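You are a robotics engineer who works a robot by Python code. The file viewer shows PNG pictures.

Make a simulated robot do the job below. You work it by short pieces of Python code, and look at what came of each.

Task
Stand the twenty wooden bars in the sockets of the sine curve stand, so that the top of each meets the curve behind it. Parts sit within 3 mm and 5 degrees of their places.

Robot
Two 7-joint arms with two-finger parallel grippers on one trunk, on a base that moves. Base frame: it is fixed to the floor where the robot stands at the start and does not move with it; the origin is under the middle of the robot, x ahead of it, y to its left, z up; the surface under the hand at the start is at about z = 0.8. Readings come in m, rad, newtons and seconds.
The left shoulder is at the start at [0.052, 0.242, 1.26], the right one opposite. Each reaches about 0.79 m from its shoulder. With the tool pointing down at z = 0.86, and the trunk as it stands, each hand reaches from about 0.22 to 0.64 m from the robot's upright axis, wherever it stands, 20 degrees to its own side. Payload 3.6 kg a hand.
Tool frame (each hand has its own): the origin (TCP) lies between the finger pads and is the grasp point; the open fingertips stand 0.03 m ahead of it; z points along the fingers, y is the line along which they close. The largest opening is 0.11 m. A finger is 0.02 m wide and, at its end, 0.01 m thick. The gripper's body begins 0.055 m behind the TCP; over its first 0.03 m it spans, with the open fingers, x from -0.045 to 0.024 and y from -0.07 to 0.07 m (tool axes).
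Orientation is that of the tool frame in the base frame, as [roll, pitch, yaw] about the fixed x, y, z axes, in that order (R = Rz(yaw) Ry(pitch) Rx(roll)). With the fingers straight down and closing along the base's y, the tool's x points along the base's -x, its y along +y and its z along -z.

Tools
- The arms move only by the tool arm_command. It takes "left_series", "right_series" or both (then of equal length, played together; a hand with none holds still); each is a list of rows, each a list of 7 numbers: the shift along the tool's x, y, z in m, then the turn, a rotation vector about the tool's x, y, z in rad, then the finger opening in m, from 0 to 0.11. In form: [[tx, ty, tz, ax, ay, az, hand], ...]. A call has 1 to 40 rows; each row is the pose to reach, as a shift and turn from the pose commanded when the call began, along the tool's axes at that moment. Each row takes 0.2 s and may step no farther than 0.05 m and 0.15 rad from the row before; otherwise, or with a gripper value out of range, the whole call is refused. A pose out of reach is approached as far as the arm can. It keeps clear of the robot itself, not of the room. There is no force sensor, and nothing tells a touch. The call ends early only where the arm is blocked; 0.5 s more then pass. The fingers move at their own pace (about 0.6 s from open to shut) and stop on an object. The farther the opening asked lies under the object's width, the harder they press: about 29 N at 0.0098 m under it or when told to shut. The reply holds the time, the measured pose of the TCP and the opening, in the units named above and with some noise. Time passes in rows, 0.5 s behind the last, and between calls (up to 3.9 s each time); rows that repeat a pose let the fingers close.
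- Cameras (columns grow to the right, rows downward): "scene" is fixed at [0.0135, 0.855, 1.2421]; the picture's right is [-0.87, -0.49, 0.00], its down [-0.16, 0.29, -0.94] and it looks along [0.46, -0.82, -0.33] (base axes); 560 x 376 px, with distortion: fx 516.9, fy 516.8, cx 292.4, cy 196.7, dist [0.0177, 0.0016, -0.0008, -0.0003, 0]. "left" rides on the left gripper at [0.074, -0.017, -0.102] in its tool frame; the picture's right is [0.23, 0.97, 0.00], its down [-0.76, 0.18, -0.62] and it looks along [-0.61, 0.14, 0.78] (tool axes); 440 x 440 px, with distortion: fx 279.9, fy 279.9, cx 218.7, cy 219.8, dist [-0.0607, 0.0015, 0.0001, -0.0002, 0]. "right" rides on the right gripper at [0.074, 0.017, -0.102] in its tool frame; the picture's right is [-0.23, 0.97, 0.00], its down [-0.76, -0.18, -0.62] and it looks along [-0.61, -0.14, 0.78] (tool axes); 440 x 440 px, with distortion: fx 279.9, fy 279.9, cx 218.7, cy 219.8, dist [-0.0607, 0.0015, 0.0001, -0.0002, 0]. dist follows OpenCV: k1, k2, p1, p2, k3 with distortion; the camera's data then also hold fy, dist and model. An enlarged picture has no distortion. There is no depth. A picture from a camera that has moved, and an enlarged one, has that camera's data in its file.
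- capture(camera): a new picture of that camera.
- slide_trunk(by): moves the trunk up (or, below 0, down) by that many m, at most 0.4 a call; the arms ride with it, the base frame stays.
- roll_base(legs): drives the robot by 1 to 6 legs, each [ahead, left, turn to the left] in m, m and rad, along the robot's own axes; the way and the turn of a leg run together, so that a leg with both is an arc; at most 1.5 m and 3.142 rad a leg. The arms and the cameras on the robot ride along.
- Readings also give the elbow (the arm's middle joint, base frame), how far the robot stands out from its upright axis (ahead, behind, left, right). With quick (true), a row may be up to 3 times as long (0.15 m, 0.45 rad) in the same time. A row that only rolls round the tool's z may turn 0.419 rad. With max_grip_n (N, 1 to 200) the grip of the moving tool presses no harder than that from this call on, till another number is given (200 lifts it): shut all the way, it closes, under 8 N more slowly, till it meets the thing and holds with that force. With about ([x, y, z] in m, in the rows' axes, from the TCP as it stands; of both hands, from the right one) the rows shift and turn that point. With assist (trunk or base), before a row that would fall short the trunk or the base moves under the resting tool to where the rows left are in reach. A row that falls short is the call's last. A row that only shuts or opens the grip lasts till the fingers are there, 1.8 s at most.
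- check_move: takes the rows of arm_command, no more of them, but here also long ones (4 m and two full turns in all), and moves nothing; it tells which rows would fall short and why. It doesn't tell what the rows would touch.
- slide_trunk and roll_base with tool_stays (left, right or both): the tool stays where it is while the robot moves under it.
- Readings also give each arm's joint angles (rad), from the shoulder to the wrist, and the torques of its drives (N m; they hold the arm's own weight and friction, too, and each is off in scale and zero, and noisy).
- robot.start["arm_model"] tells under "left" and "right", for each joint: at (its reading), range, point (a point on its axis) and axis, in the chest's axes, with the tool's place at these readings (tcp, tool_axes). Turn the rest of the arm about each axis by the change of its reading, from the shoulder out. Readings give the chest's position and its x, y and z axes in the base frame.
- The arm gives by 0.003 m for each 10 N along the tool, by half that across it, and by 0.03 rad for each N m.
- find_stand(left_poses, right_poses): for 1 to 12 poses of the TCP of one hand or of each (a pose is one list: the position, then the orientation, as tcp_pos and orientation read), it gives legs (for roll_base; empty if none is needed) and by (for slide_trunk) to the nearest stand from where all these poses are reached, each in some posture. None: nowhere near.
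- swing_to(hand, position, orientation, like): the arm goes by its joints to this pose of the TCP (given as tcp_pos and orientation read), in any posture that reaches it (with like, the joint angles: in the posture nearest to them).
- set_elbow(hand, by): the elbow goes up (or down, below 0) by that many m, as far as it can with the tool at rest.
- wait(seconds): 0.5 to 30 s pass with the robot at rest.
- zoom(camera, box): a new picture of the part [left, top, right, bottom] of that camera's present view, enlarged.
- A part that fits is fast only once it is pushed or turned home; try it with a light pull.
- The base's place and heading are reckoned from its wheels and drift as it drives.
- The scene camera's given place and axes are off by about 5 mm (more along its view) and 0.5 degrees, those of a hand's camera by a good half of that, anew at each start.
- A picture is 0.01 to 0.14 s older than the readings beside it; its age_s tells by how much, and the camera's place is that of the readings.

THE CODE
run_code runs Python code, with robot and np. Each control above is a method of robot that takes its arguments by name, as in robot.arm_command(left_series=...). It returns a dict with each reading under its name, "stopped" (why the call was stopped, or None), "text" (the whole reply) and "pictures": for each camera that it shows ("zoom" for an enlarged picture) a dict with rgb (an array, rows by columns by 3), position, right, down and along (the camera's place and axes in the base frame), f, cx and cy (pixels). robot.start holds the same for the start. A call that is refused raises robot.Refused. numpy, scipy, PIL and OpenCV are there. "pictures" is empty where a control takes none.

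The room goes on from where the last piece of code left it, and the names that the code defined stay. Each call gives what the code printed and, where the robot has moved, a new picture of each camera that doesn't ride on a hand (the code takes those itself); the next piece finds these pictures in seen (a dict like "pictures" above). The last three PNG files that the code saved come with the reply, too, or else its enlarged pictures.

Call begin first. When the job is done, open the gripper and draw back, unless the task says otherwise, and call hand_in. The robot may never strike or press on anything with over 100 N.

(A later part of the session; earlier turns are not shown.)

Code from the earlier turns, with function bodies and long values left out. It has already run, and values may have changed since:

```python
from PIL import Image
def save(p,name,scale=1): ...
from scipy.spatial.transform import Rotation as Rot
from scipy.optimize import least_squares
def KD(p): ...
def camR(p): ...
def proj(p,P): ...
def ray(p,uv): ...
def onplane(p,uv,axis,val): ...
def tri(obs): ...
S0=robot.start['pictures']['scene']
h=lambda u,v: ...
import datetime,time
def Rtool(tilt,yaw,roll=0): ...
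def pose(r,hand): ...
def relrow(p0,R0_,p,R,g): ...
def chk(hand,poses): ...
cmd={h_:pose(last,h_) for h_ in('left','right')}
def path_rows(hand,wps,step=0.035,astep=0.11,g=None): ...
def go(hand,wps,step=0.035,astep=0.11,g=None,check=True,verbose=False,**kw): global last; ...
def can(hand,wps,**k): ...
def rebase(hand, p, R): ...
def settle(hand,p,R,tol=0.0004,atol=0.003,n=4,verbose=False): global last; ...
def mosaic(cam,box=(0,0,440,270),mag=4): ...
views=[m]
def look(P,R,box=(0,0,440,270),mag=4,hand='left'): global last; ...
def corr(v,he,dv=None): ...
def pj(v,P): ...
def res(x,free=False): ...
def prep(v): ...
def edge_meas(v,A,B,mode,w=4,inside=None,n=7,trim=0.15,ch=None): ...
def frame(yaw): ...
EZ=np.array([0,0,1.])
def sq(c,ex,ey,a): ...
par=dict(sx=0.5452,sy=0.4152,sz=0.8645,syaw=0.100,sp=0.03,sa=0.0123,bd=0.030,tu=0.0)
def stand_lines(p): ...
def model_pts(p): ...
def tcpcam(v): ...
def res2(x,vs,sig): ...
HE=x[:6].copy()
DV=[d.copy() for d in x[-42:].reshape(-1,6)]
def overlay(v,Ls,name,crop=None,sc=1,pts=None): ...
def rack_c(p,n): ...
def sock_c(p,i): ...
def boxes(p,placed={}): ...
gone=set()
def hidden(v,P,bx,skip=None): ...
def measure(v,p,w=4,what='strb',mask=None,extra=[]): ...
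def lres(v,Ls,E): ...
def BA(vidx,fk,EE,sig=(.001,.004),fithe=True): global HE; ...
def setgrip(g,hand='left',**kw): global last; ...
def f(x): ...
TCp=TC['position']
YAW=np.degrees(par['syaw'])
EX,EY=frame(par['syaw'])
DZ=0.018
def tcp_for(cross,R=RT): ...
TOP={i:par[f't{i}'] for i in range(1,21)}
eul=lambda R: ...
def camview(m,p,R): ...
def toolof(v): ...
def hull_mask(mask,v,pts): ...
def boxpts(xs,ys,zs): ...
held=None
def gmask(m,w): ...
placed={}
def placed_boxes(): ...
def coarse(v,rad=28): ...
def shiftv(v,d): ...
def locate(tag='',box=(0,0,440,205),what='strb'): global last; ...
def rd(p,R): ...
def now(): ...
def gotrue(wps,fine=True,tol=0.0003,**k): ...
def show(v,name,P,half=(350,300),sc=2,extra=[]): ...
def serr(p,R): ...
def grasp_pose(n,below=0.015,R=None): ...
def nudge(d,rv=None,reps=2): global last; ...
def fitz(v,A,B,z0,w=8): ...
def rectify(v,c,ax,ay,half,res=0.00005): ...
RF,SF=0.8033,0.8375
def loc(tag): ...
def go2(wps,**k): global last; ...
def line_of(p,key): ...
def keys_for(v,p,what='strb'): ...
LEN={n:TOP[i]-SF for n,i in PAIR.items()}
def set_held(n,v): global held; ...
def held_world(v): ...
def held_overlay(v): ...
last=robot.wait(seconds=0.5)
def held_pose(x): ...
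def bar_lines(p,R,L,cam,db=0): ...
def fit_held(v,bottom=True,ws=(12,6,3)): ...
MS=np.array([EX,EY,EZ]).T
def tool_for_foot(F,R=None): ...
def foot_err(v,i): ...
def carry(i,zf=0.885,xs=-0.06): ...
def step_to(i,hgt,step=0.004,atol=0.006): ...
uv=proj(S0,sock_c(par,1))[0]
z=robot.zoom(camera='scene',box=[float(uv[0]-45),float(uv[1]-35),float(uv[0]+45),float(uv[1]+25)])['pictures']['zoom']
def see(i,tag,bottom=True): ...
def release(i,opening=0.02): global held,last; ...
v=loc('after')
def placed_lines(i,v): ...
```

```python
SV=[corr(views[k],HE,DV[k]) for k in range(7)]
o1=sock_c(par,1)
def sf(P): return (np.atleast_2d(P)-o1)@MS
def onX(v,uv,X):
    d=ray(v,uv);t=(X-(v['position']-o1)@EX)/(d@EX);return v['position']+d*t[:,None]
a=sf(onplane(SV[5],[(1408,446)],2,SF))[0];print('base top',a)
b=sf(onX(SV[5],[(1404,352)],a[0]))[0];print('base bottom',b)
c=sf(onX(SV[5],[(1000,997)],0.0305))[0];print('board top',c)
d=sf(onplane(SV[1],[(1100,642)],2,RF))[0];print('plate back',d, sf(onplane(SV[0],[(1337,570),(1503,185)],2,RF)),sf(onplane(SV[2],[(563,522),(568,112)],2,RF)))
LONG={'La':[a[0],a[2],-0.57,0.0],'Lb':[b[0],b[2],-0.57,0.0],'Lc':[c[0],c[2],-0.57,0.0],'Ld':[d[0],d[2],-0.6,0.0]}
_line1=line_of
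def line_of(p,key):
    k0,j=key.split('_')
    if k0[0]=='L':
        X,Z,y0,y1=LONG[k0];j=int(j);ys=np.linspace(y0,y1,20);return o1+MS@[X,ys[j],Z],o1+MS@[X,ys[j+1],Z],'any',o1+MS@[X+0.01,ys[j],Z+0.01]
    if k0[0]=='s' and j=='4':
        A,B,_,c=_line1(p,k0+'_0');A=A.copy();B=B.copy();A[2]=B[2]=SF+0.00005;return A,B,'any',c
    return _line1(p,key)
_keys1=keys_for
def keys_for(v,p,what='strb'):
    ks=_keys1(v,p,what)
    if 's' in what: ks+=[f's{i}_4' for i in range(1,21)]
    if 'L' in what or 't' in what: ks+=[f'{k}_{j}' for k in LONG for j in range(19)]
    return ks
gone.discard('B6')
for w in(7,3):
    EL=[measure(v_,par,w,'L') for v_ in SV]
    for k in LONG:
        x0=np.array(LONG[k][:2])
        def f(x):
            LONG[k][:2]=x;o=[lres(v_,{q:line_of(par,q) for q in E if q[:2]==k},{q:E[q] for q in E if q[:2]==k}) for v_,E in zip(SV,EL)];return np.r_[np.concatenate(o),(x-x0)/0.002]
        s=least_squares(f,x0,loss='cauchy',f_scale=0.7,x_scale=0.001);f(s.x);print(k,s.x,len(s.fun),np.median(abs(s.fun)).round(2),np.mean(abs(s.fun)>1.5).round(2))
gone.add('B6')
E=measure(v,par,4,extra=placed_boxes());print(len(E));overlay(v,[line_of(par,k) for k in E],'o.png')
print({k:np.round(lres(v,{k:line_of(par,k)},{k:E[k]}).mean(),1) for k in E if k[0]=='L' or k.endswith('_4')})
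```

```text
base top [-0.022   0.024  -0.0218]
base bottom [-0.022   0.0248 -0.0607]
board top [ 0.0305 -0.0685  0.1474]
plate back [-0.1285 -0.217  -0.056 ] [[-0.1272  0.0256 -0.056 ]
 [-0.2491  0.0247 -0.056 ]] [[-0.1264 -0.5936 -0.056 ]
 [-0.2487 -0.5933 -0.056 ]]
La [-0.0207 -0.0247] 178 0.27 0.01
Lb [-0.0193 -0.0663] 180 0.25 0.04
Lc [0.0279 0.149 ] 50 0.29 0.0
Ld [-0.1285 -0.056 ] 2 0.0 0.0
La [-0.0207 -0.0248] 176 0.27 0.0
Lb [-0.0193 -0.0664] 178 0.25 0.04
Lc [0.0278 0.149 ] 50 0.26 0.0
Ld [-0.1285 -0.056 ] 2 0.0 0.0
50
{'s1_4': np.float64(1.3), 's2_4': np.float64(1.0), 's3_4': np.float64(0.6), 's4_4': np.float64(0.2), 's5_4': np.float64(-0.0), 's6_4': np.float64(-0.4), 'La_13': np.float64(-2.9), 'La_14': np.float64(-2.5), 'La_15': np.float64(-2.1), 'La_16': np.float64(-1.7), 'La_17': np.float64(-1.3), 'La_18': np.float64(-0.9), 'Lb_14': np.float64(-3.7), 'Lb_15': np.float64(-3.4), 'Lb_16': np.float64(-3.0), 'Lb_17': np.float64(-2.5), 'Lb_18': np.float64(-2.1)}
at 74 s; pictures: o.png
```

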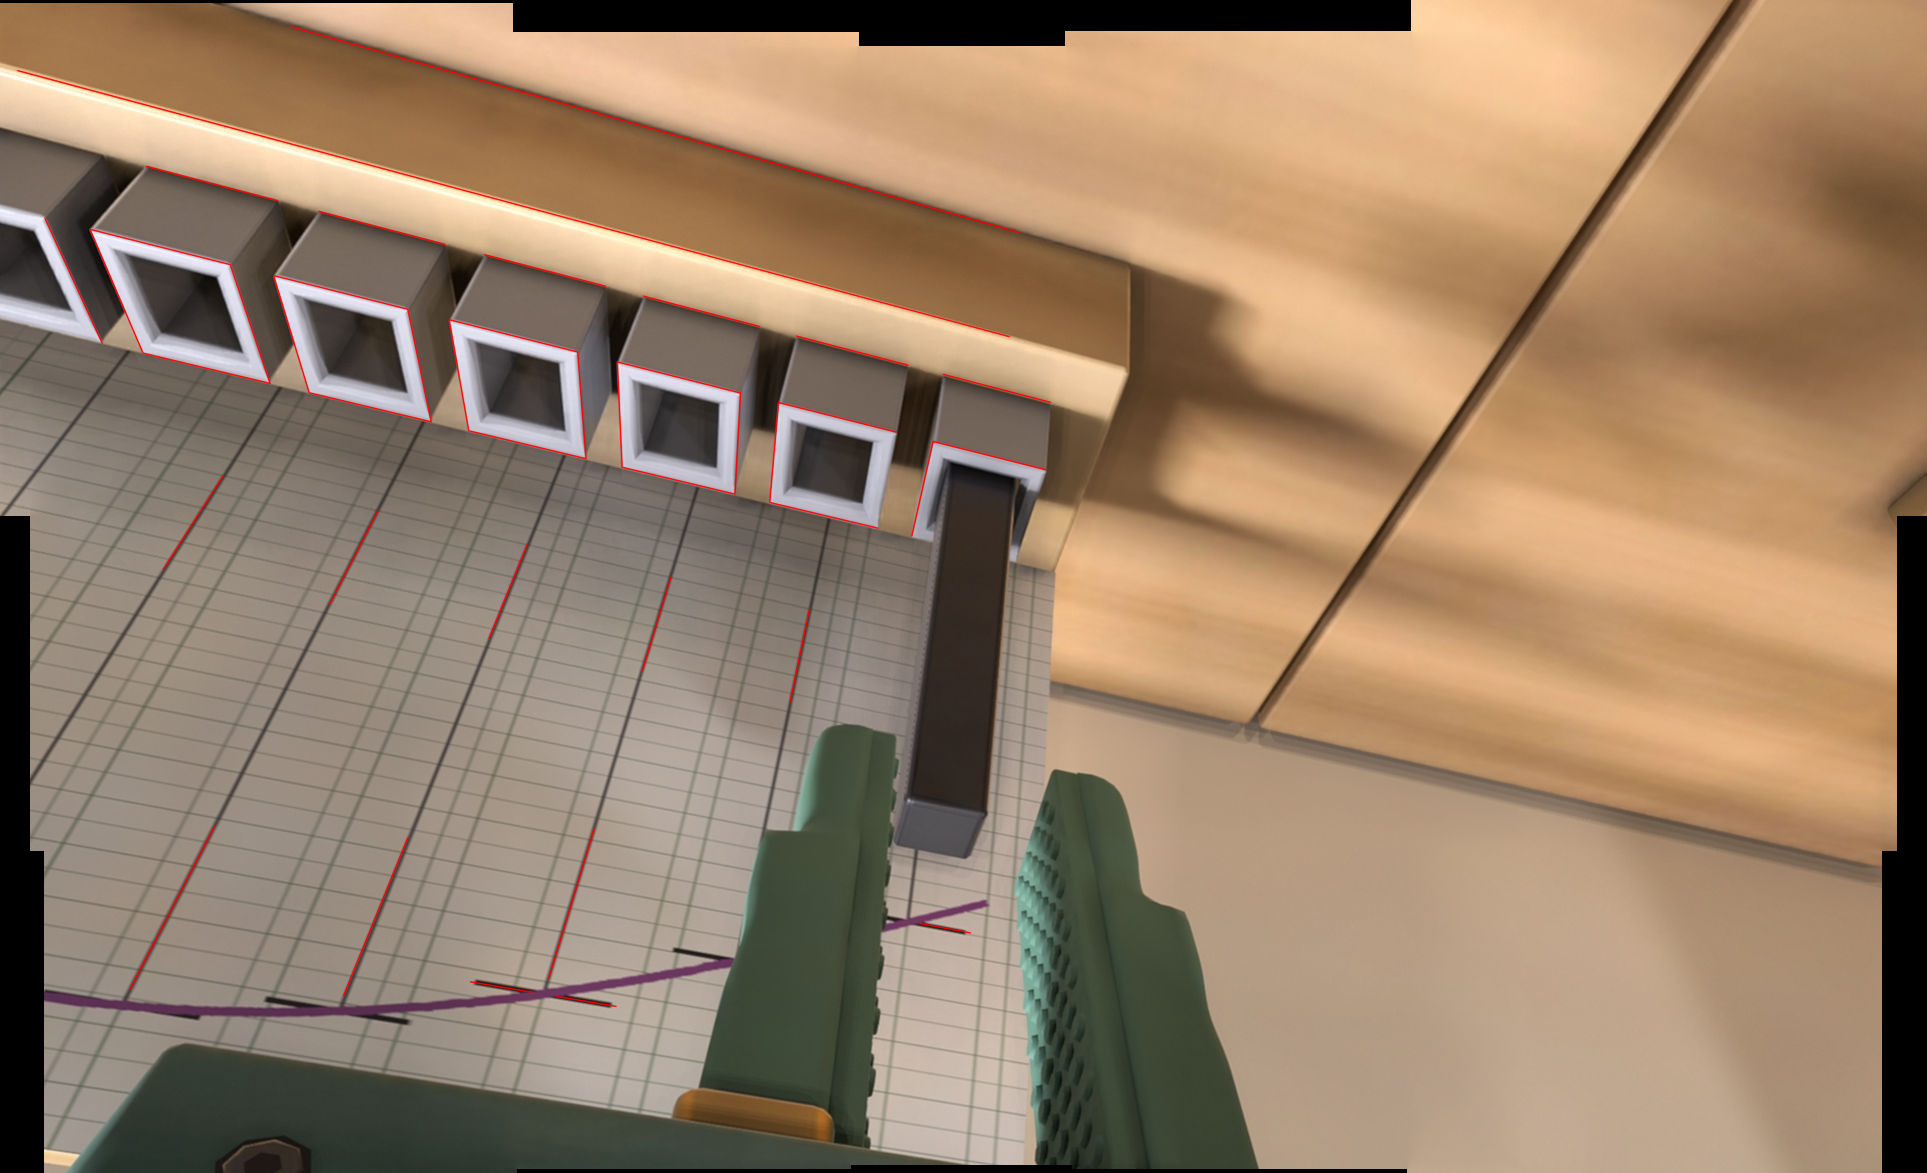

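```python
LONG['La'][:2]=[-0.0222,-0.022];LONG['Lb'][:2]=[-0.0222,-0.0605];LONG['Ld'][:2]=[-0.1268,-0.056]
LONG['Ld']=[-0.1268,RF-par['sz'],-0.59,0.02]
gone.discard('B6')
for w in(7,3):
    EL=[measure(v_,par,w,'L') for v_ in SV]
    for k,ix in(('La',0),('Lb',1),('Ld',0)):
        x0=np.array([LONG[k][ix]])
        def f(x):
            LONG[k][ix]=x[0];o=[lres(v_,{q:line_of(par,q) for q in E if q[:2]==k},{q:E[q] for q in E if q[:2]==k}) for v_,E in zip(SV,EL)];return np.r_[np.concatenate(o),(x-x0)/0.002]
        s=least_squares(f,x0,loss='cauchy',f_scale=0.7,x_scale=0.001);f(s.x);print(k,s.x,len(s.fun),np.median(abs(s.fun)).round(2),np.mean(abs(s.fun)>1.5).round(2))
gone.add('B6')
E=measure(v,par,4,extra=placed_boxes())
print({k:float(np.round(lres(v,{k:line_of(par,k)},{k:E[k]}).mean(),1)) for k in E})
v=loc('again');E=v['E']
print({k:float(np.round(lres(v,{k:line_of(par,k)},{k:E[k]}).mean(),1)) for k in E})
Image.new('RGB',(8,8)).save('x.png')
```

```text
La [-0.0225] 177 0.36 0.02
Lb [-0.0619] 179 0.65 0.15
Ld [-0.1252] 19 0.1 0.0
La [-0.0225] 177 0.35 0.02
Lb [-0.0619] 179 0.64 0.15
Ld [-0.1252] 23 0.09 0.0
{'s1_0': -0.0, 's1_3': -0.3, 's2_0': -0.2, 's2_2': -1.1, 's2_3': 0.3, 's3_0': -0.5, 's3_1': 1.4, 's3_2': -0.7, 's3_3': 0.3, 's4_0': -0.9, 's4_1': 0.9, 's4_2': -0.5, 's4_3': 0.2, 's5_0': -1.2, 's5_1': 0.4, 's5_2': -0.3, 's5_3': 0.1, 's6_0': -1.6, 's6_1': 0.2, 's6_2': -0.0, 's6_3': -0.0, 's7_1': -0.0, 't1_b': -0.6, 't3_a': -0.4, 't3_b': 0.1, 't3_v': -0.4, 't4_v': 1.8, 't5_v': 0.2, 't2_w': 0.7, 't3_w': -0.5, 't4_w': 1.1, 't5_w': -0.3, 't6_w': 1.2, 's1_4': 1.3, 's2_4': 1.0, 's3_4': 0.6, 's4_4': 0.2, 's5_4': -0.0, 's6_4': -0.4, 'La_14': -1.3, 'La_15': -1.0, 'La_16': -0.6, 'La_17': -0.2, 'La_18': 0.2, 'Lb_14': 0.1, 'Lb_15': 0.4, 'Lb_16': 0.8, 'Lb_17': 1.2, 'Lb_18': 1.4}
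[again] edges 48 med 0.37 out 0.07 shift [0 4] true-read mm [-0.   1.4  0.1] mrad [0.3 7.2 3.6]
{'s1_0': -0.3, 's1_3': -0.8, 's2_0': -0.2, 's2_2': -0.7, 's2_3': -0.1, 's3_0': -0.2, 's3_1': 1.8, 's3_2': -0.5, 's3_3': 0.0, 's4_0': -0.4, 's4_1': 1.2, 's4_2': -0.5, 's4_3': 0.1, 's5_0': -0.4, 's5_1': 0.5, 's5_2': -0.5, 's5_3': 0.1, 's6_0': -0.5, 's6_1': 0.2, 's6_2': -0.5, 's6_3': 0.1, 's7_1': -0.2, 't1_b': -0.4, 't3_a': -0.3, 't3_b': 0.1, 't3_v': 0.1, 't5_v': 2.5, 't2_w': 0.6, 't3_w': -0.5, 't4_w': 1.5, 't5_w': 0.4, 't6_w': 2.4, 's1_4': 0.6, 's2_4': 0.5, 's3_4': 0.4, 's4_4': 0.3, 's5_4': 0.3, 's6_4': 0.2, 'La_14': -0.6, 'La_15': -0.6, 'La_16': -0.5, 'La_17': -0.4, 'La_18': -0.2, 'Lb_14': -0.2, 'Lb_15': -0.1, 'Lb_16': -0.1, 'Lb_17': 0.1, 'Lb_18': 0.1}
at 74 s; pictures: x.png
```

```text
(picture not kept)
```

```python
del LONG['Ld']
def cross_of(p,R): return p+R[:,2]*DZ
def pick(n,tilt=22,below=0.015,ztravel=1.0,opening=0.036,yaw=None,lift=0.04):
    global last,held
    Rg=Rtool(tilt,YAW if yaw is None else yaw)
    pg=tcp_for([par[n+'x'],par[n+'y'],RF+LEN[n]-below],Rg);pre=pg-Rg[:,2]*(0.025+below)
    p,R=cmd['left'];X=sf(cross_of(p,R))[0][0];wp=[]
    if X>-0.07: p=p+EX*(-0.07-X);wp.append((p,R,0.025))
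    zt=max(ztravel,pre[2]);a=p.copy();a[2]=zt
    b=a+EY*((pre-a)@EY);c=pre.copy();c[2]=zt
    go2(wp+[(a,R,0.025)]);go2([(b,Rtool(tilt,YAW)),(c,Rg,0.025),(pre+[0,0,0.002],Rg,0.02),(pre,Rg)],g=opening)
    v=loc('pre '+n)
    go2([(pg+[0,0,0.003],Rg,0.008),(pg,Rg)])
    for k in range(3):
        v=loc('at');e,r=serr(pg,Rg);print('  grasp err',e,r);et=Rg.T@(v['tool'][0]-pg)*1e3
        if abs(et[1])<0.7 and abs(et[0])<2 and abs(et[2])<2: break
        go2([(pg,v['tool'][1] if np.linalg.norm(r)<10 else Rg)])
    setgrip(0.0,max_grip_n=12);last=robot.wait(seconds=0.5);w=last['left_gripper_width'];print('  width',w)
    if not 0.012<w<0.0155: raise RuntimeError('odd width')
    v=loc('closed');set_held(n,v)
    p,R=v['tool'];go2([(p+[0,0,0.018],R,0.0045),(p+[0,0,lift],R,0.008)])
    v=loc('lifted');fit_held(v)
    show(v,'o1.png',held_world(v)[0]-EZ*held['L']/2,(300,480),1,held_overlay(v))
    if np.linalg.norm(held['moved'])>0.002 or len(held['E'])<4: raise RuntimeError('bar sits oddly')
    return v
def top_edge(v):
    tv=camview(v,np.zeros(3),np.eye(3));ex,ey,ez=held['R'].T;c=held['p']-ez*0.0003+ex*0.0067
    m=edge_meas(tv,c-ey*0.0005,c+ey*0.006,'any',w=14,trim=0.05)
    return None if m is None else (round(float(m[0].mean(0)[1]-pj(tv,c+ey*0.00275)[0][1]),1),round(float(m[1])))
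def hover(i,**k):
    carry(i,**k);v,e,r=see(i,'h14')
    step_to(i,0.007);v,e,r=see(i,'h7')
    for hg in(0.003,0.0022,0.002):
        step_to(i,hg);v,e,r=see(i,'h3')
        if max(abs(e[0]),abs(e[1]))<0.0009: break
    else: raise RuntimeError('not centred')
    if np.linalg.norm(held['slip'])>0.002: raise RuntimeError('slipped')
    print('  top edge',top_edge(v));return v
def insert(i,opening=0.02):
    step_to(i,-0.006,0.002,atol=0.015);v,e,r=see(i,'in6',False);print('  top edge',top_edge(v))
    show(v,'o2.png',sock_c(par,i)+EZ*(held['L']-0.006)/2,(300,480),1,held_overlay(v))
    if e[2]>-0.0035 or max(abs(e[0]),abs(e[1]))>0.002: raise RuntimeError('did not enter')
    p,R=cmd['left'];go2([(p+EZ*(-0.021-e[2])-0.5*(EX*e[0]+EY*e[1]),R,0.003)])
    release(i,opening);v=loc('after')
    show(v,'o3.png',sock_c(par,i)+EZ*(TOP[i]-par['sz'])/2,(400,450),1,[l for j in placed for l in placed_lines(j,v)])
    print('  elbow',last['left_elbow'],last['left_joint angles']);return v
t=time.time()
v=pick('B9');v=hover(10);v=insert(10);print(time.time()-t)
```

```text
[pre B9] edges 60 med 0.49 out 0.24 shift [ 8 -2] true-read mm [ 1.5  0.2 -2.4] mrad [ 1.8 -3.   5.2]
[at] edges 32 med 0.46 out 0.31 shift [-2 -3] true-read mm [ 1.5  0.7 -2.9] mrad [ 1.3 -6.8  4.8]
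  grasp err [-0.66  0.93 -0.2 ] [-1.8 -5.   2.3]
[at] edges 38 med 0.48 out 0.16 shift [ 2 -8] true-read mm [ 2.4  1.1 -2.6] mrad [ 0.1 -7.4  0.6]
  grasp err [-0.09  0.63  0.55] [-1.1 -6.4 -0. ]
  width 0.0135
[closed] edges 37 med 0.48 out 0.16 shift [ 1 -4] true-read mm [ 2.3  1.1 -2.6] mrad [-0.7 -7.4  1.4]
[lifted] edges 57 med 0.44 out 0.15 shift [-2  1] true-read mm [ 0.7  1.3 -1.8] mrad [-1.2 -2.6  2.3]
  held b0,v12,v13,v14,v32,v33,v34,b3 res 0.4 x [ 0.   0.1 -0.  -3.   7.7  0.2] foot moved [-0.8 -0.2  0. ]
[h14] edges 78 med 0.30 out 0.01 shift [-2 -4] true-read mm [ 1.3  1.6 -1. ] mrad [-1.8  2.5  2. ]
  held b0,v12,v13,v14,v32,v33,v34,b3 res 1.3 x [ 0.1 -0.6  0.1  4.3  8.5  0.2] foot moved [-0.9 -0.2 -0.1]
  FOOT mm [ 0.13 -0.51 14.56] tilt mrad [-2.2  2.7  0.5] slip [-0.1 -0.1 -0.1]
[h7] edges 75 med 0.27 out 0.02 shift [-6  3] true-read mm [ 0.2  2.1 -0.8] mrad [-1.6  4.6  2.6]
  held b0,v12,v13,v14,v32,v33,v34 res 3.0 x [ 0.1 -0.7  0.   0.4  9.   0.4] foot moved [-0.9 -0.6 -0.1]
  FOOT mm [-0.37 -0.05  7.2 ] tilt mrad [-1.7  4.7  1.1] slip [-0.2 -0.5 -0.1]
[h3] edges 72 med 0.25 out 0.01 shift [4 1] true-read mm [-0.2  1.4 -0.4] mrad [-2.1  4.2  2.6]
  held b0,v12,v13,v14,v32,v33,v34,b3 res 1.5 x [ 0.1 -0.6  0.1 -0.5  8.8  0.4] foot moved [-0.9 -0.6 -0.1]
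  FOOT mm [0.54 0.49 3.42] tilt mrad [-2.2  4.4  1.1] slip [-0.1 -0.4 -0.2]
  top edge None
[in6] edges 71 med 0.24 out 0.03 shift [-5  6] true-read mm [-0.2  1.8 -1. ] mrad [-1.2  4.2  2.3]
  held v12,v13,v14,v32,v33,v34 res 2.4 x [ -0.   -0.5   0.   11.8 -52.5   0.4] foot moved [4.9 0.5 0.1]
  FOOT mm [-0.9  -0.22 -6.68] tilt mrad [-1.3  2.3  0.8] slip [5.7 0.7 0.1]
  top edge (-6.5, 28)
[after] edges 110 med 0.32 out 0.01 shift [-7  9] true-read mm [-1.2  2.2 -2. ] mrad [-0.2  3.6  2.9]
  elbow [0.3168, 0.385, 1.1618] [1.302, 0.564, -1.389, 1.737, 1.447, -1.785, 1.815]
227.6882131099701
at 99 s; pictures: scene, o1.png, o2.png, o3.png
```

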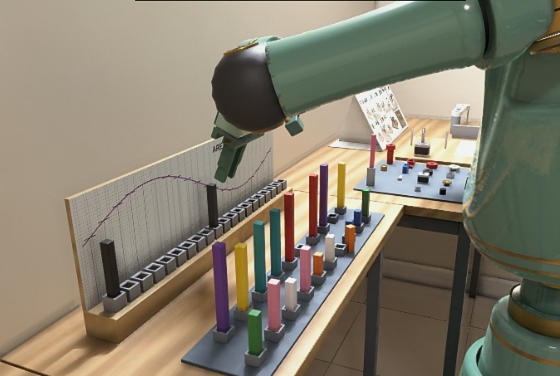

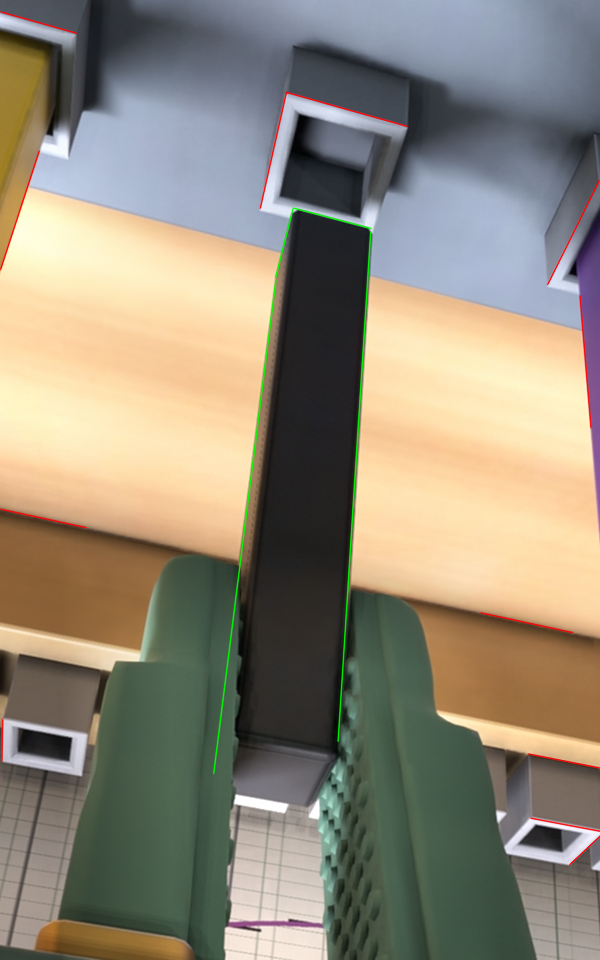

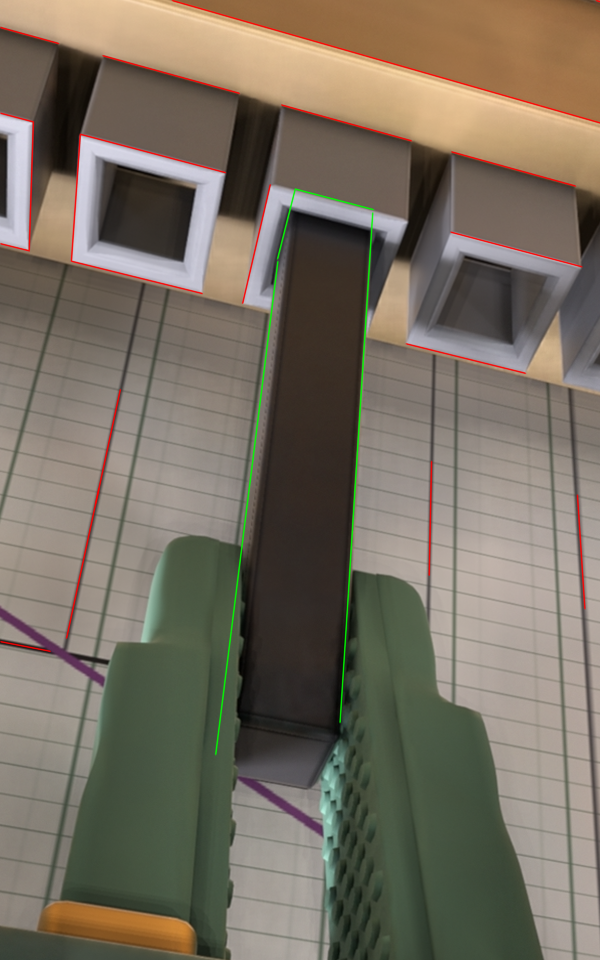

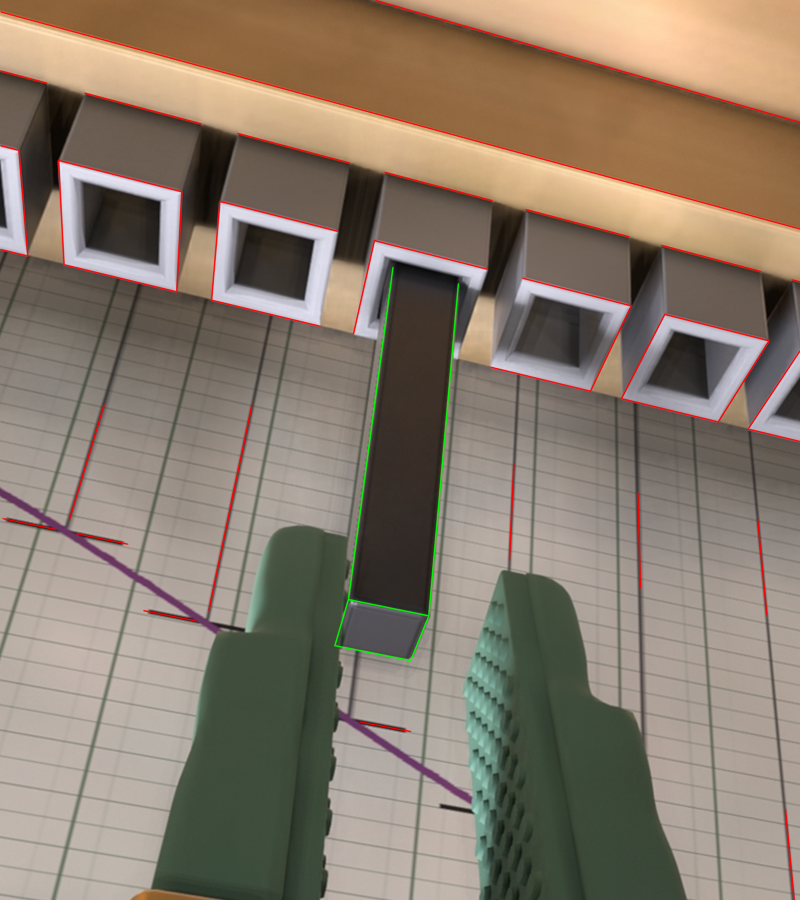

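```python
v=pick('B10');v=hover(9);v=insert(9)
```

```text
[pre B10] edges 63 med 0.46 out 0.14 shift [12 -7] true-read mm [ 2.5  0.8 -2.8] mrad [ 0.2 -2.8  5.1]
[at] edges 49 med 0.35 out 0.14 shift [ 0 -3] true-read mm [ 1.9  0.4 -1.1] mrad [-0.5 -1.7  2.1]
  grasp err [-1.    1.18  1.37] [ 3.6  4.3 -4.7]
[at] edges 46 med 0.32 out 0.17 shift [-2 -6] true-read mm [ 2.5  1.3 -0.1] mrad [-0.2 -1.2  2.3]
  grasp err [ 0.09  0.09 -0.91] [ 4.   4.8 -4.4]
  width 0.0139
[closed] edges 46 med 0.27 out 0.16 shift [ 1 -4] true-read mm [ 2.5  1.3 -0. ] mrad [-0.8 -2.3  2.1]
[lifted] edges 61 med 0.33 out 0.10 shift [0 5] true-read mm [ 2.7  1.4 -1.2] mrad [-1.3  0.3  3.8]
  held b0,v12,v13,v14,v15,v32,v33,v34,v35 res 0.6 x [ 0.1  0.6  0.   0.9 -5.9 -0.6] foot moved [ 0.5  0.7 -0. ]
[h14] edges 86 med 0.29 out 0.06 shift [-14  11] true-read mm [ 0.1  2.3 -1.5] mrad [-1.1  4.3  3.1]
  held b0,v12,v13,v14,v33,v35 res 2.4 x [-0.1  0.7 -0.   0.3 -2.1 -0.5] foot moved [0.3 0.7 0.1]
  FOOT mm [-0.23 -0.07 13.59] tilt mrad [-1.2  1.8 -1. ] slip [-0.2 -0.   0.1]
[h7] edges 80 med 0.31 out 0.04 shift [3 4] true-read mm [-1.1  1.3 -1.1] mrad [-1.4  3.6  4.6]
  held b0,v12,v13,v14,v15,v34,v35 res 1.2 x [-0.   0.   0.   6.  -2.9 -0.3] foot moved [0.3 0.7 0. ]
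  FOOT mm [-0.02 -0.08  7.16] tilt mrad [-0.7  1.2 -1.1] slip [-0.2 -0.1  0.1]
[h3] edges 75 med 0.32 out 0.01 shift [-9 -6] true-read mm [ 0.2  3.4 -1.2] mrad [-1.2  4.   4.7]
  held b0,v12,v13,v14,v15,v34,v35 res 1.2 x [-0.   0.  -0.   6.  -3.1 -0.3] foot moved [0.4 0.7 0. ]
  FOOT mm [-0.19  0.07  2.72] tilt mrad [-1.3  1.5 -1.4] slip [-0.2 -0.1  0.1]
  top edge (3.5, 49)
[in6] edges 72 med 0.25 out 0.02 shift [15  5] true-read mm [-0.2  0.3 -1.3] mrad [-0.1  4.5  5. ]
  held v13,v14,v15,v34,v35 res 0.2 x [ 0.   0.5 -0.   3.5 -1.2 -0.3] foot moved [0.1 0.8 0. ]
  FOOT mm [ 0.02  0.35 -5.66] tilt mrad [ 0.7  1.9 -0.7] slip [-0.4  0.1  0. ]
  top edge (3.6, 75)
[after] edges 119 med 0.31 out 0.04 shift [-8 -2] true-read mm [-0.1  2.  -1.2] mrad [-0.   0.9  3.6]
  elbow [0.3038, 0.4039, 1.1685] [1.286, 0.639, -1.325, 1.77, 1.503, -1.819, 1.761]
at 123 s; pictures: scene, o1.png, o2.png, o3.png
```

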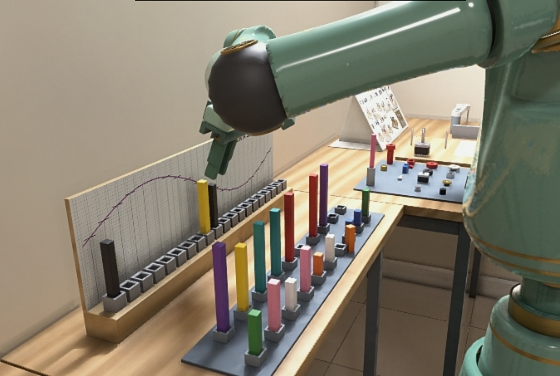

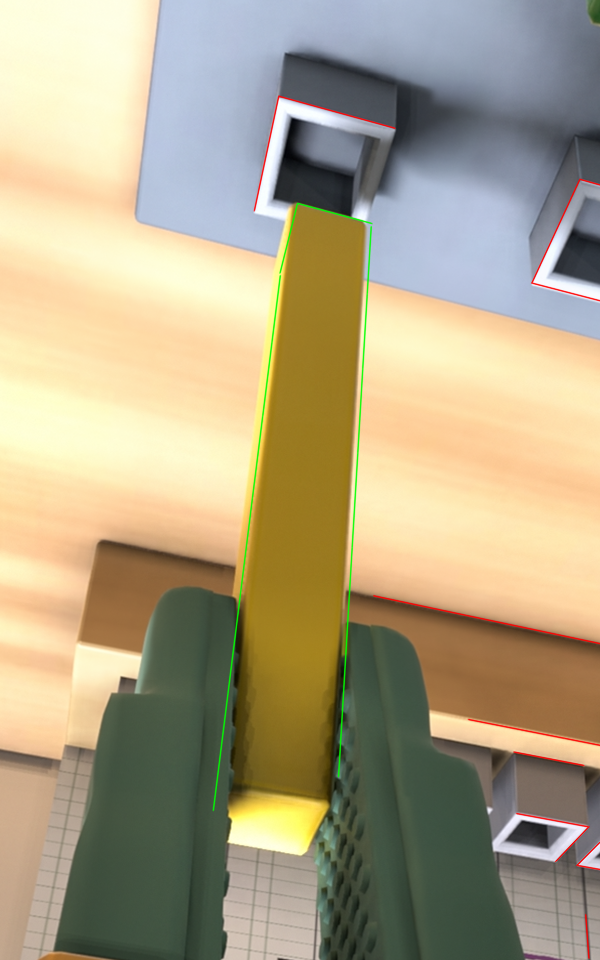

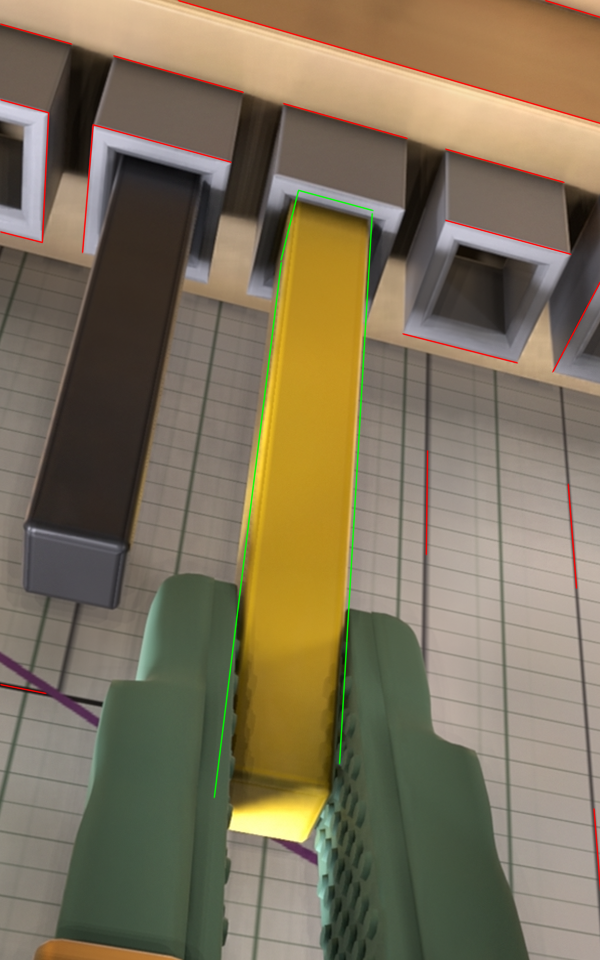

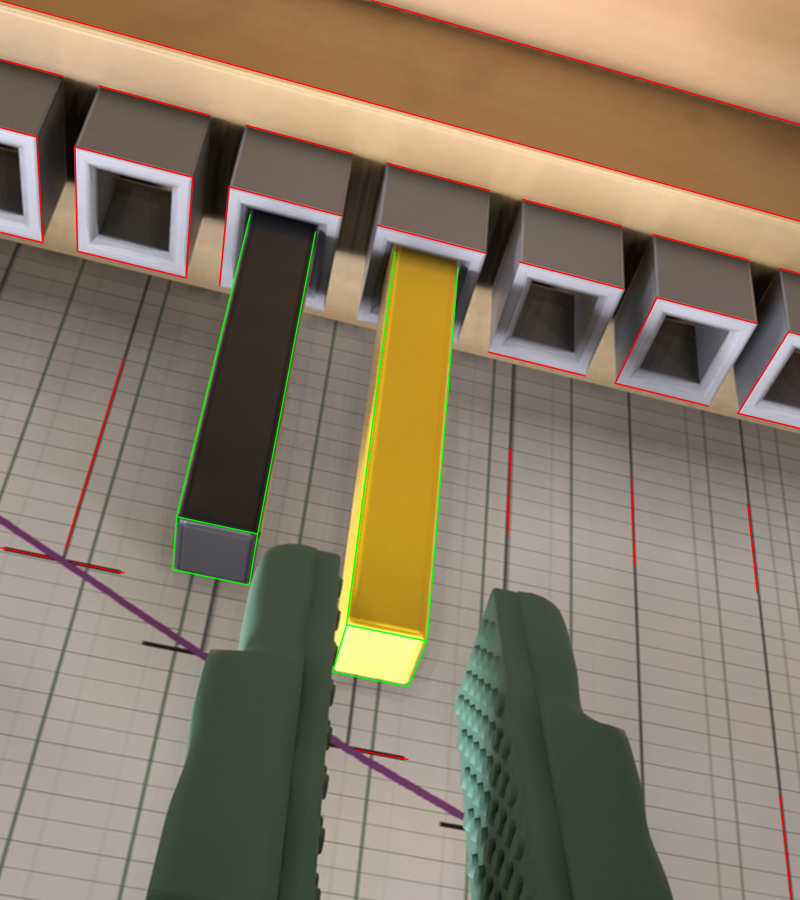

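```python
def fit_held(v,bottom=True,ws=(12,6,3)):
    tv=camview(v,np.zeros(3),np.eye(3))
    mask=np.zeros(v['rgb'].shape[:2],np.uint8);w_=last['left_gripper_width']
    for s_ in(-1,1): hull_mask(mask,tv,boxpts((-.011,.011),(s_*(w_/2-.001),s_*(w_/2+.016)),(-.055,.031)))
    x=held.get('x',np.zeros(6));sig=np.array([.0003,.00003,.0003,.0004,.02,.0003])
    for w in ws:
        Ls=bar_lines(*held_pose(x),held['L'],TCp,x[5]);E={}
        for k,(A,B) in Ls.items():
            if k[0]=='b' and not bottom: continue
            uv=np.round(pj(tv,A+(B-A)*np.array([.15,.5,.85])[:,None])).astype(int)
            if (uv<0).any() or (uv>=mask.shape[::-1]).any() or mask[uv[:,1],uv[:,0]].any(): continue
            m=edge_meas(tv,A,B,'any',w=w)
            if m is not None and m[1]>5: E[k]=m[0]
        wt=np.repeat([1. if k=='b0' else 0.15 for k in E],2)
        s=least_squares(lambda y:np.r_[lres(tv,{**Ls,**bar_lines(*held_pose(y),held['L'],TCp,y[5])},E)*wt,y/sig*0.6],x,loss='soft_l1',f_scale=1,x_scale=sig);x=s.x
    held['x']=x;held['p'],held['R']=held_pose(x);held['E']=E
    b=held['p']-held['R'][:,2]*held['L'];b0=held['p0']-held['R0'][:,2]*held['L'];held['moved']=held['R0'].T@(b-b0)
    print('  held',len(E),'b0' in E,'res',np.round(abs(s.fun[:-6]/wt).max(),1) if E else None,'pitch',round(x[4]*1e3,1),'foot moved',np.round(held['moved']*1e3,1))
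v=pick('B2');v=hover(2);v=insert(2)
```

```text
[pre B2] edges 55 med 0.42 out 0.15 shift [7 1] true-read mm [-2.   0.8 -0. ] mrad [-4.1  4.4  1.1]
[at] edges 32 med 0.48 out 0.22 shift [-6 -1] true-read mm [-2.   1.6 -1.4] mrad [-1.9 -0.4  3.5]
  grasp err [ 0.63  0.53 -0.79] [-4.4 -4.2  3. ]
  width 0.0138
[closed] edges 27 med 0.36 out 0.07 shift [ 3 -1] true-read mm [-2.   1.7 -1.1] mrad [-3.8  0.6  3.4]
[lifted] edges 55 med 0.39 out 0.10 shift [3 1] true-read mm [-1.8  0.7 -1.4] mrad [-1.1 -1.   3.9]
  held 10 True res 1.6 pitch 0.1 foot moved [ 0. -0. -0.]
[h14] edges 40 med 0.41 out 0.09 shift [-7  9] true-read mm [-2.3  1.5 -1.7] mrad [-0.   1.5  4.2]
  held 10 True res 2.0 pitch 0.3 foot moved [-0. -0. -0.]
  FOOT mm [-0.91  0.44 13.8 ] tilt mrad [ 2.5 -3.4  3.8] slip [-0.  0.  0.]
[h7] edges 41 med 0.46 out 0.16 shift [ -2 -11] true-read mm [-0.6  2.2  0.1] mrad [1.1 3.9 4.6]
  held 10 True res 2.1 pitch 0.3 foot moved [-0. -0. -0.]
  FOOT mm [ 0.16 -0.29  8.84] tilt mrad [ 3.8 -1.1  3.1] slip [-0.  0.  0.]
[h3] edges 38 med 0.39 out 0.09 shift [ 2 17] true-read mm [-1.1  1.2 -2.5] mrad [-0.1  3.4  5. ]
  held 10 True res 2.1 pitch 0.5 foot moved [-0. -0. -0.]
  FOOT mm [1.2  0.64 1.87] tilt mrad [ 2.6 -1.5  4.5] slip [-0.1  0.   0. ]
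[h3] edges 38 med 0.38 out 0.08 shift [-3  6] true-read mm [-2.4  1.3 -2.4] mrad [0.2 4.2 3.6]
  held 10 True res 2.0 pitch 0.3 foot moved [-0. -0. -0.]
  FOOT mm [ 0.37 -0.21  2.1 ] tilt mrad [ 3.  -0.7  3.1] slip [-0.  0.  0.]
  top edge (2.4, 54)
[in6] edges 38 med 0.37 out 0.12 shift [0 3] true-read mm [-2.1  0.8 -2. ] mrad [2.4 4.9 4. ]
  held 8 False res 1.2 pitch -14.8 foot moved [ 1.6 -0.   0. ]
  FOOT mm [-0.59  0.63 -6.59] tilt mrad [ 0.5 -0.3  3.5] slip [1.6 0.  0. ]
  top edge (2.4, 54)
[after] edges 56 med 0.29 out 0.08 shift [ 7 -5] true-read mm [-1.5 -0.   0.7] mrad [2.3 6.3 6.9]
  elbow [0.1901, 0.5177, 1.195] [1.168, 1.161, -1.201, 1.819, 1.52, -1.482, 1.215]
at 145 s; pictures: scene, o1.png, o2.png, o3.png
```

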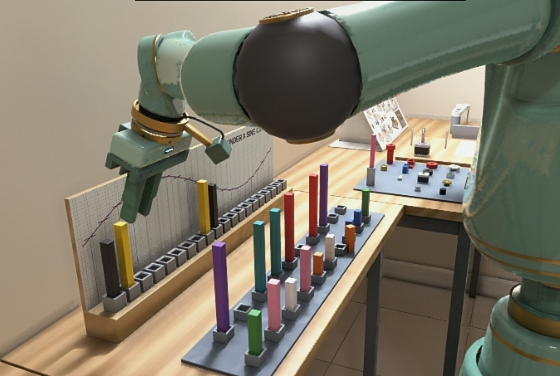

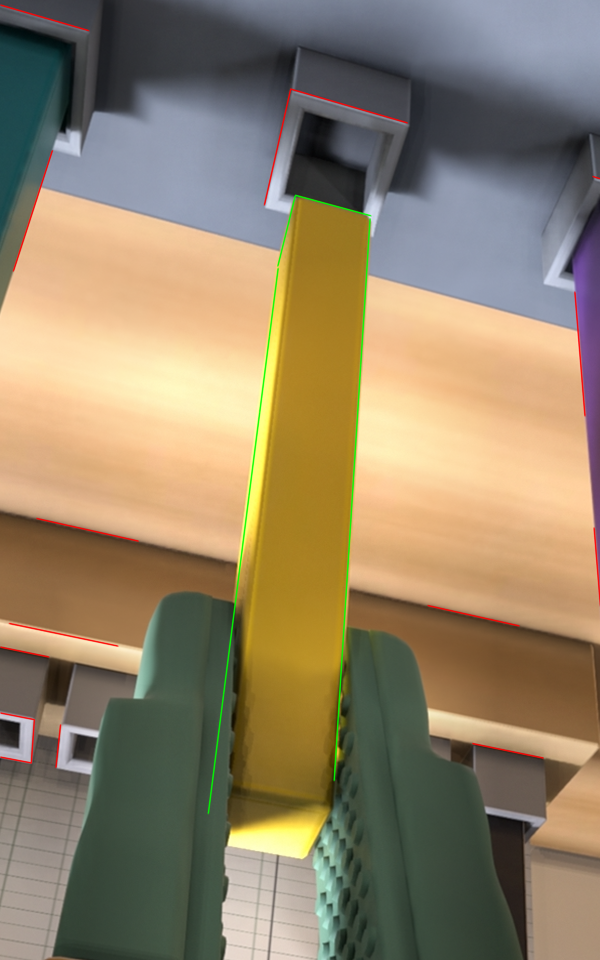

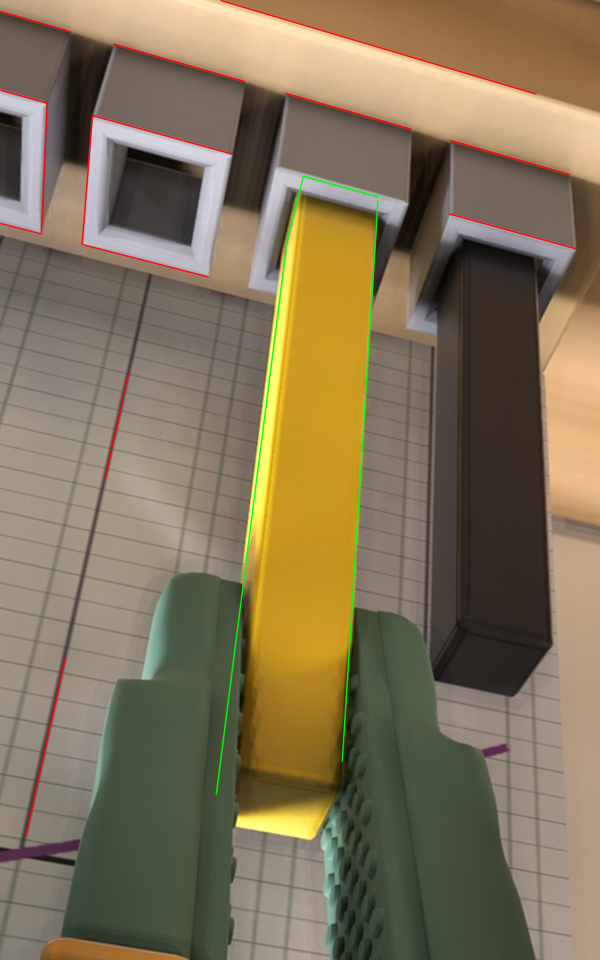

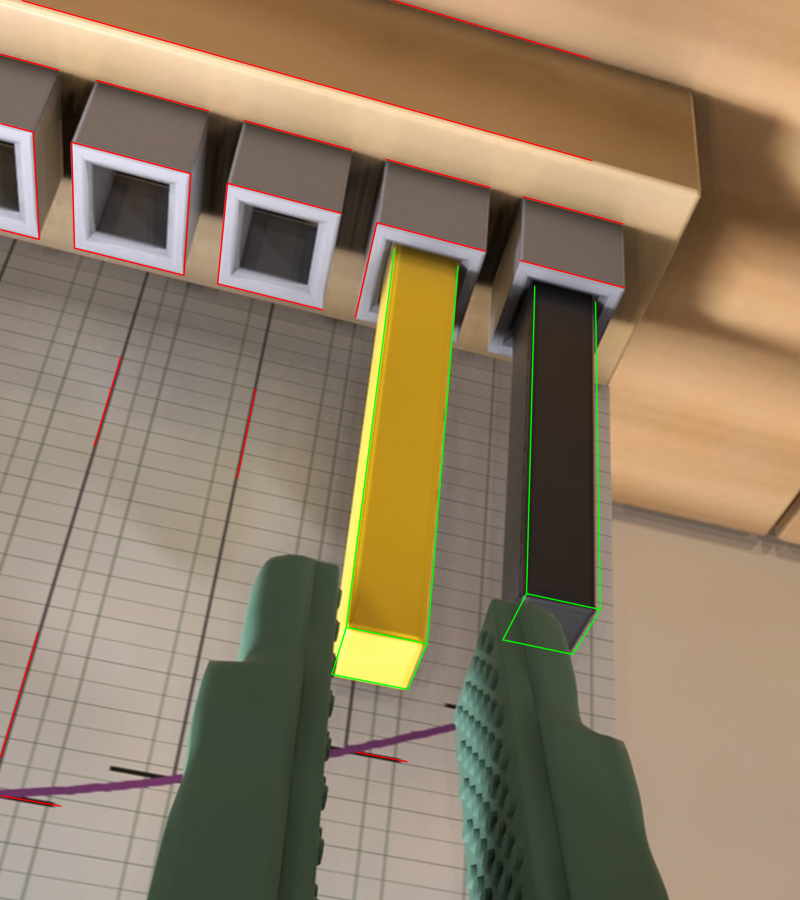

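```python
import os
def combine(name):
    ims=[Image.open(f) for f in('o1.png','o2.png','o3.png')];W=sum(i.width for i in ims);H=max(i.height for i in ims)
    o=Image.new('RGB',(W,H));x=0
    for i in ims: o.paste(i,(x,0));x+=i.width
    for f in('o1.png','o2.png','o3.png'): os.remove(f)
    o.resize((W*3//4,H*3//4),Image.LANCZOS).save(name)
def job(n,i,opening=0.02,**k):
    print('=====',n,'->',i);pick(n,**k);hover(i);v=insert(i,opening);combine(f'job{i}.png');return v
v=job('B3',3)
```

```text
===== B3 -> 3
[pre B3] edges 86 med 0.35 out 0.16 shift [-3  0] true-read mm [-1.9  0.9 -0.9] mrad [-0.5 -0.5  4.6]
[at] edges 48 med 0.34 out 0.21 shift [1 4] true-read mm [-1.8  1.1 -2.7] mrad [-1.8 -1.9  4.3]
  grasp err [0.03 0.45 1.04] [ 1.3 -2.7  4.2]
  width 0.0138
[closed] edges 52 med 0.35 out 0.25 shift [1 0] true-read mm [-2.   0.9 -2.8] mrad [-0.8 -3.9  3.4]
[lifted] edges 76 med 0.31 out 0.14 shift [ -2 -10] true-read mm [-1.4  1.  -0.3] mrad [ 1.3 -2.1  4.7]
  held 5 True res 0.7 pitch 3.0 foot moved [-0.4 -0.  -0. ]
[h14] edges 49 med 0.41 out 0.12 shift [0 7] true-read mm [-2.2  0.4 -0.8] mrad [ 2.2 -0.1  4.1]
  held 8 True res 2.5 pitch 2.0 foot moved [-0.2 -0.  -0.1]
  FOOT mm [-1.61  0.57 14.57] tilt mrad [-2.1 -2.5 -1.1] slip [ 0.2 -0.  -0. ]
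[h7] edges 47 med 0.46 out 0.12 shift [ -4 -10] true-read mm [-1.5  1.  -0.5] mrad [2.9 0.1 4.6]
  held 8 True res 2.5 pitch 1.9 foot moved [-0.2 -0.  -0.1]
  FOOT mm [1.75 0.21 6.9 ] tilt mrad [-1.3 -2.4 -0.6] slip [ 0.2 -0.  -0. ]
[h3] edges 46 med 0.40 out 0.09 shift [-4 -3] true-read mm [-1.6  1.4 -0.8] mrad [2.2 0.1 4.1]
  held 10 True res 2.7 pitch 1.9 foot moved [-0.2 -0.  -0.1]
  FOOT mm [-0.68 -0.78  2.88] tilt mrad [-2.1 -2.3 -1.1] slip [ 0.2 -0.  -0.1]
  top edge (0.9, 34)
[in6] edges 45 med 0.36 out 0.10 shift [-7  5] true-read mm [-1.8  2.2 -1.3] mrad [2.2 0.4 4.8]
  held 8 False res 1.7 pitch -13.7 foot moved [ 1.7 -0.   0. ]
  FOOT mm [ 0.03  0.42 -6.02] tilt mrad [-2.  -2.1 -0.4] slip [ 2.1 -0.   0. ]
  top edge (0.9, 39)
[after] edges 62 med 0.38 out 0.05 shift [3 5] true-read mm [-1.   2.1 -0.6] mrad [0.6 4.3 4.4]
  elbow [0.2012, 0.5105, 1.1912] [1.168, 1.105, -1.159, 1.854, 1.541, -1.585, 1.307]
at 166 s; pictures: scene, job3.png
```

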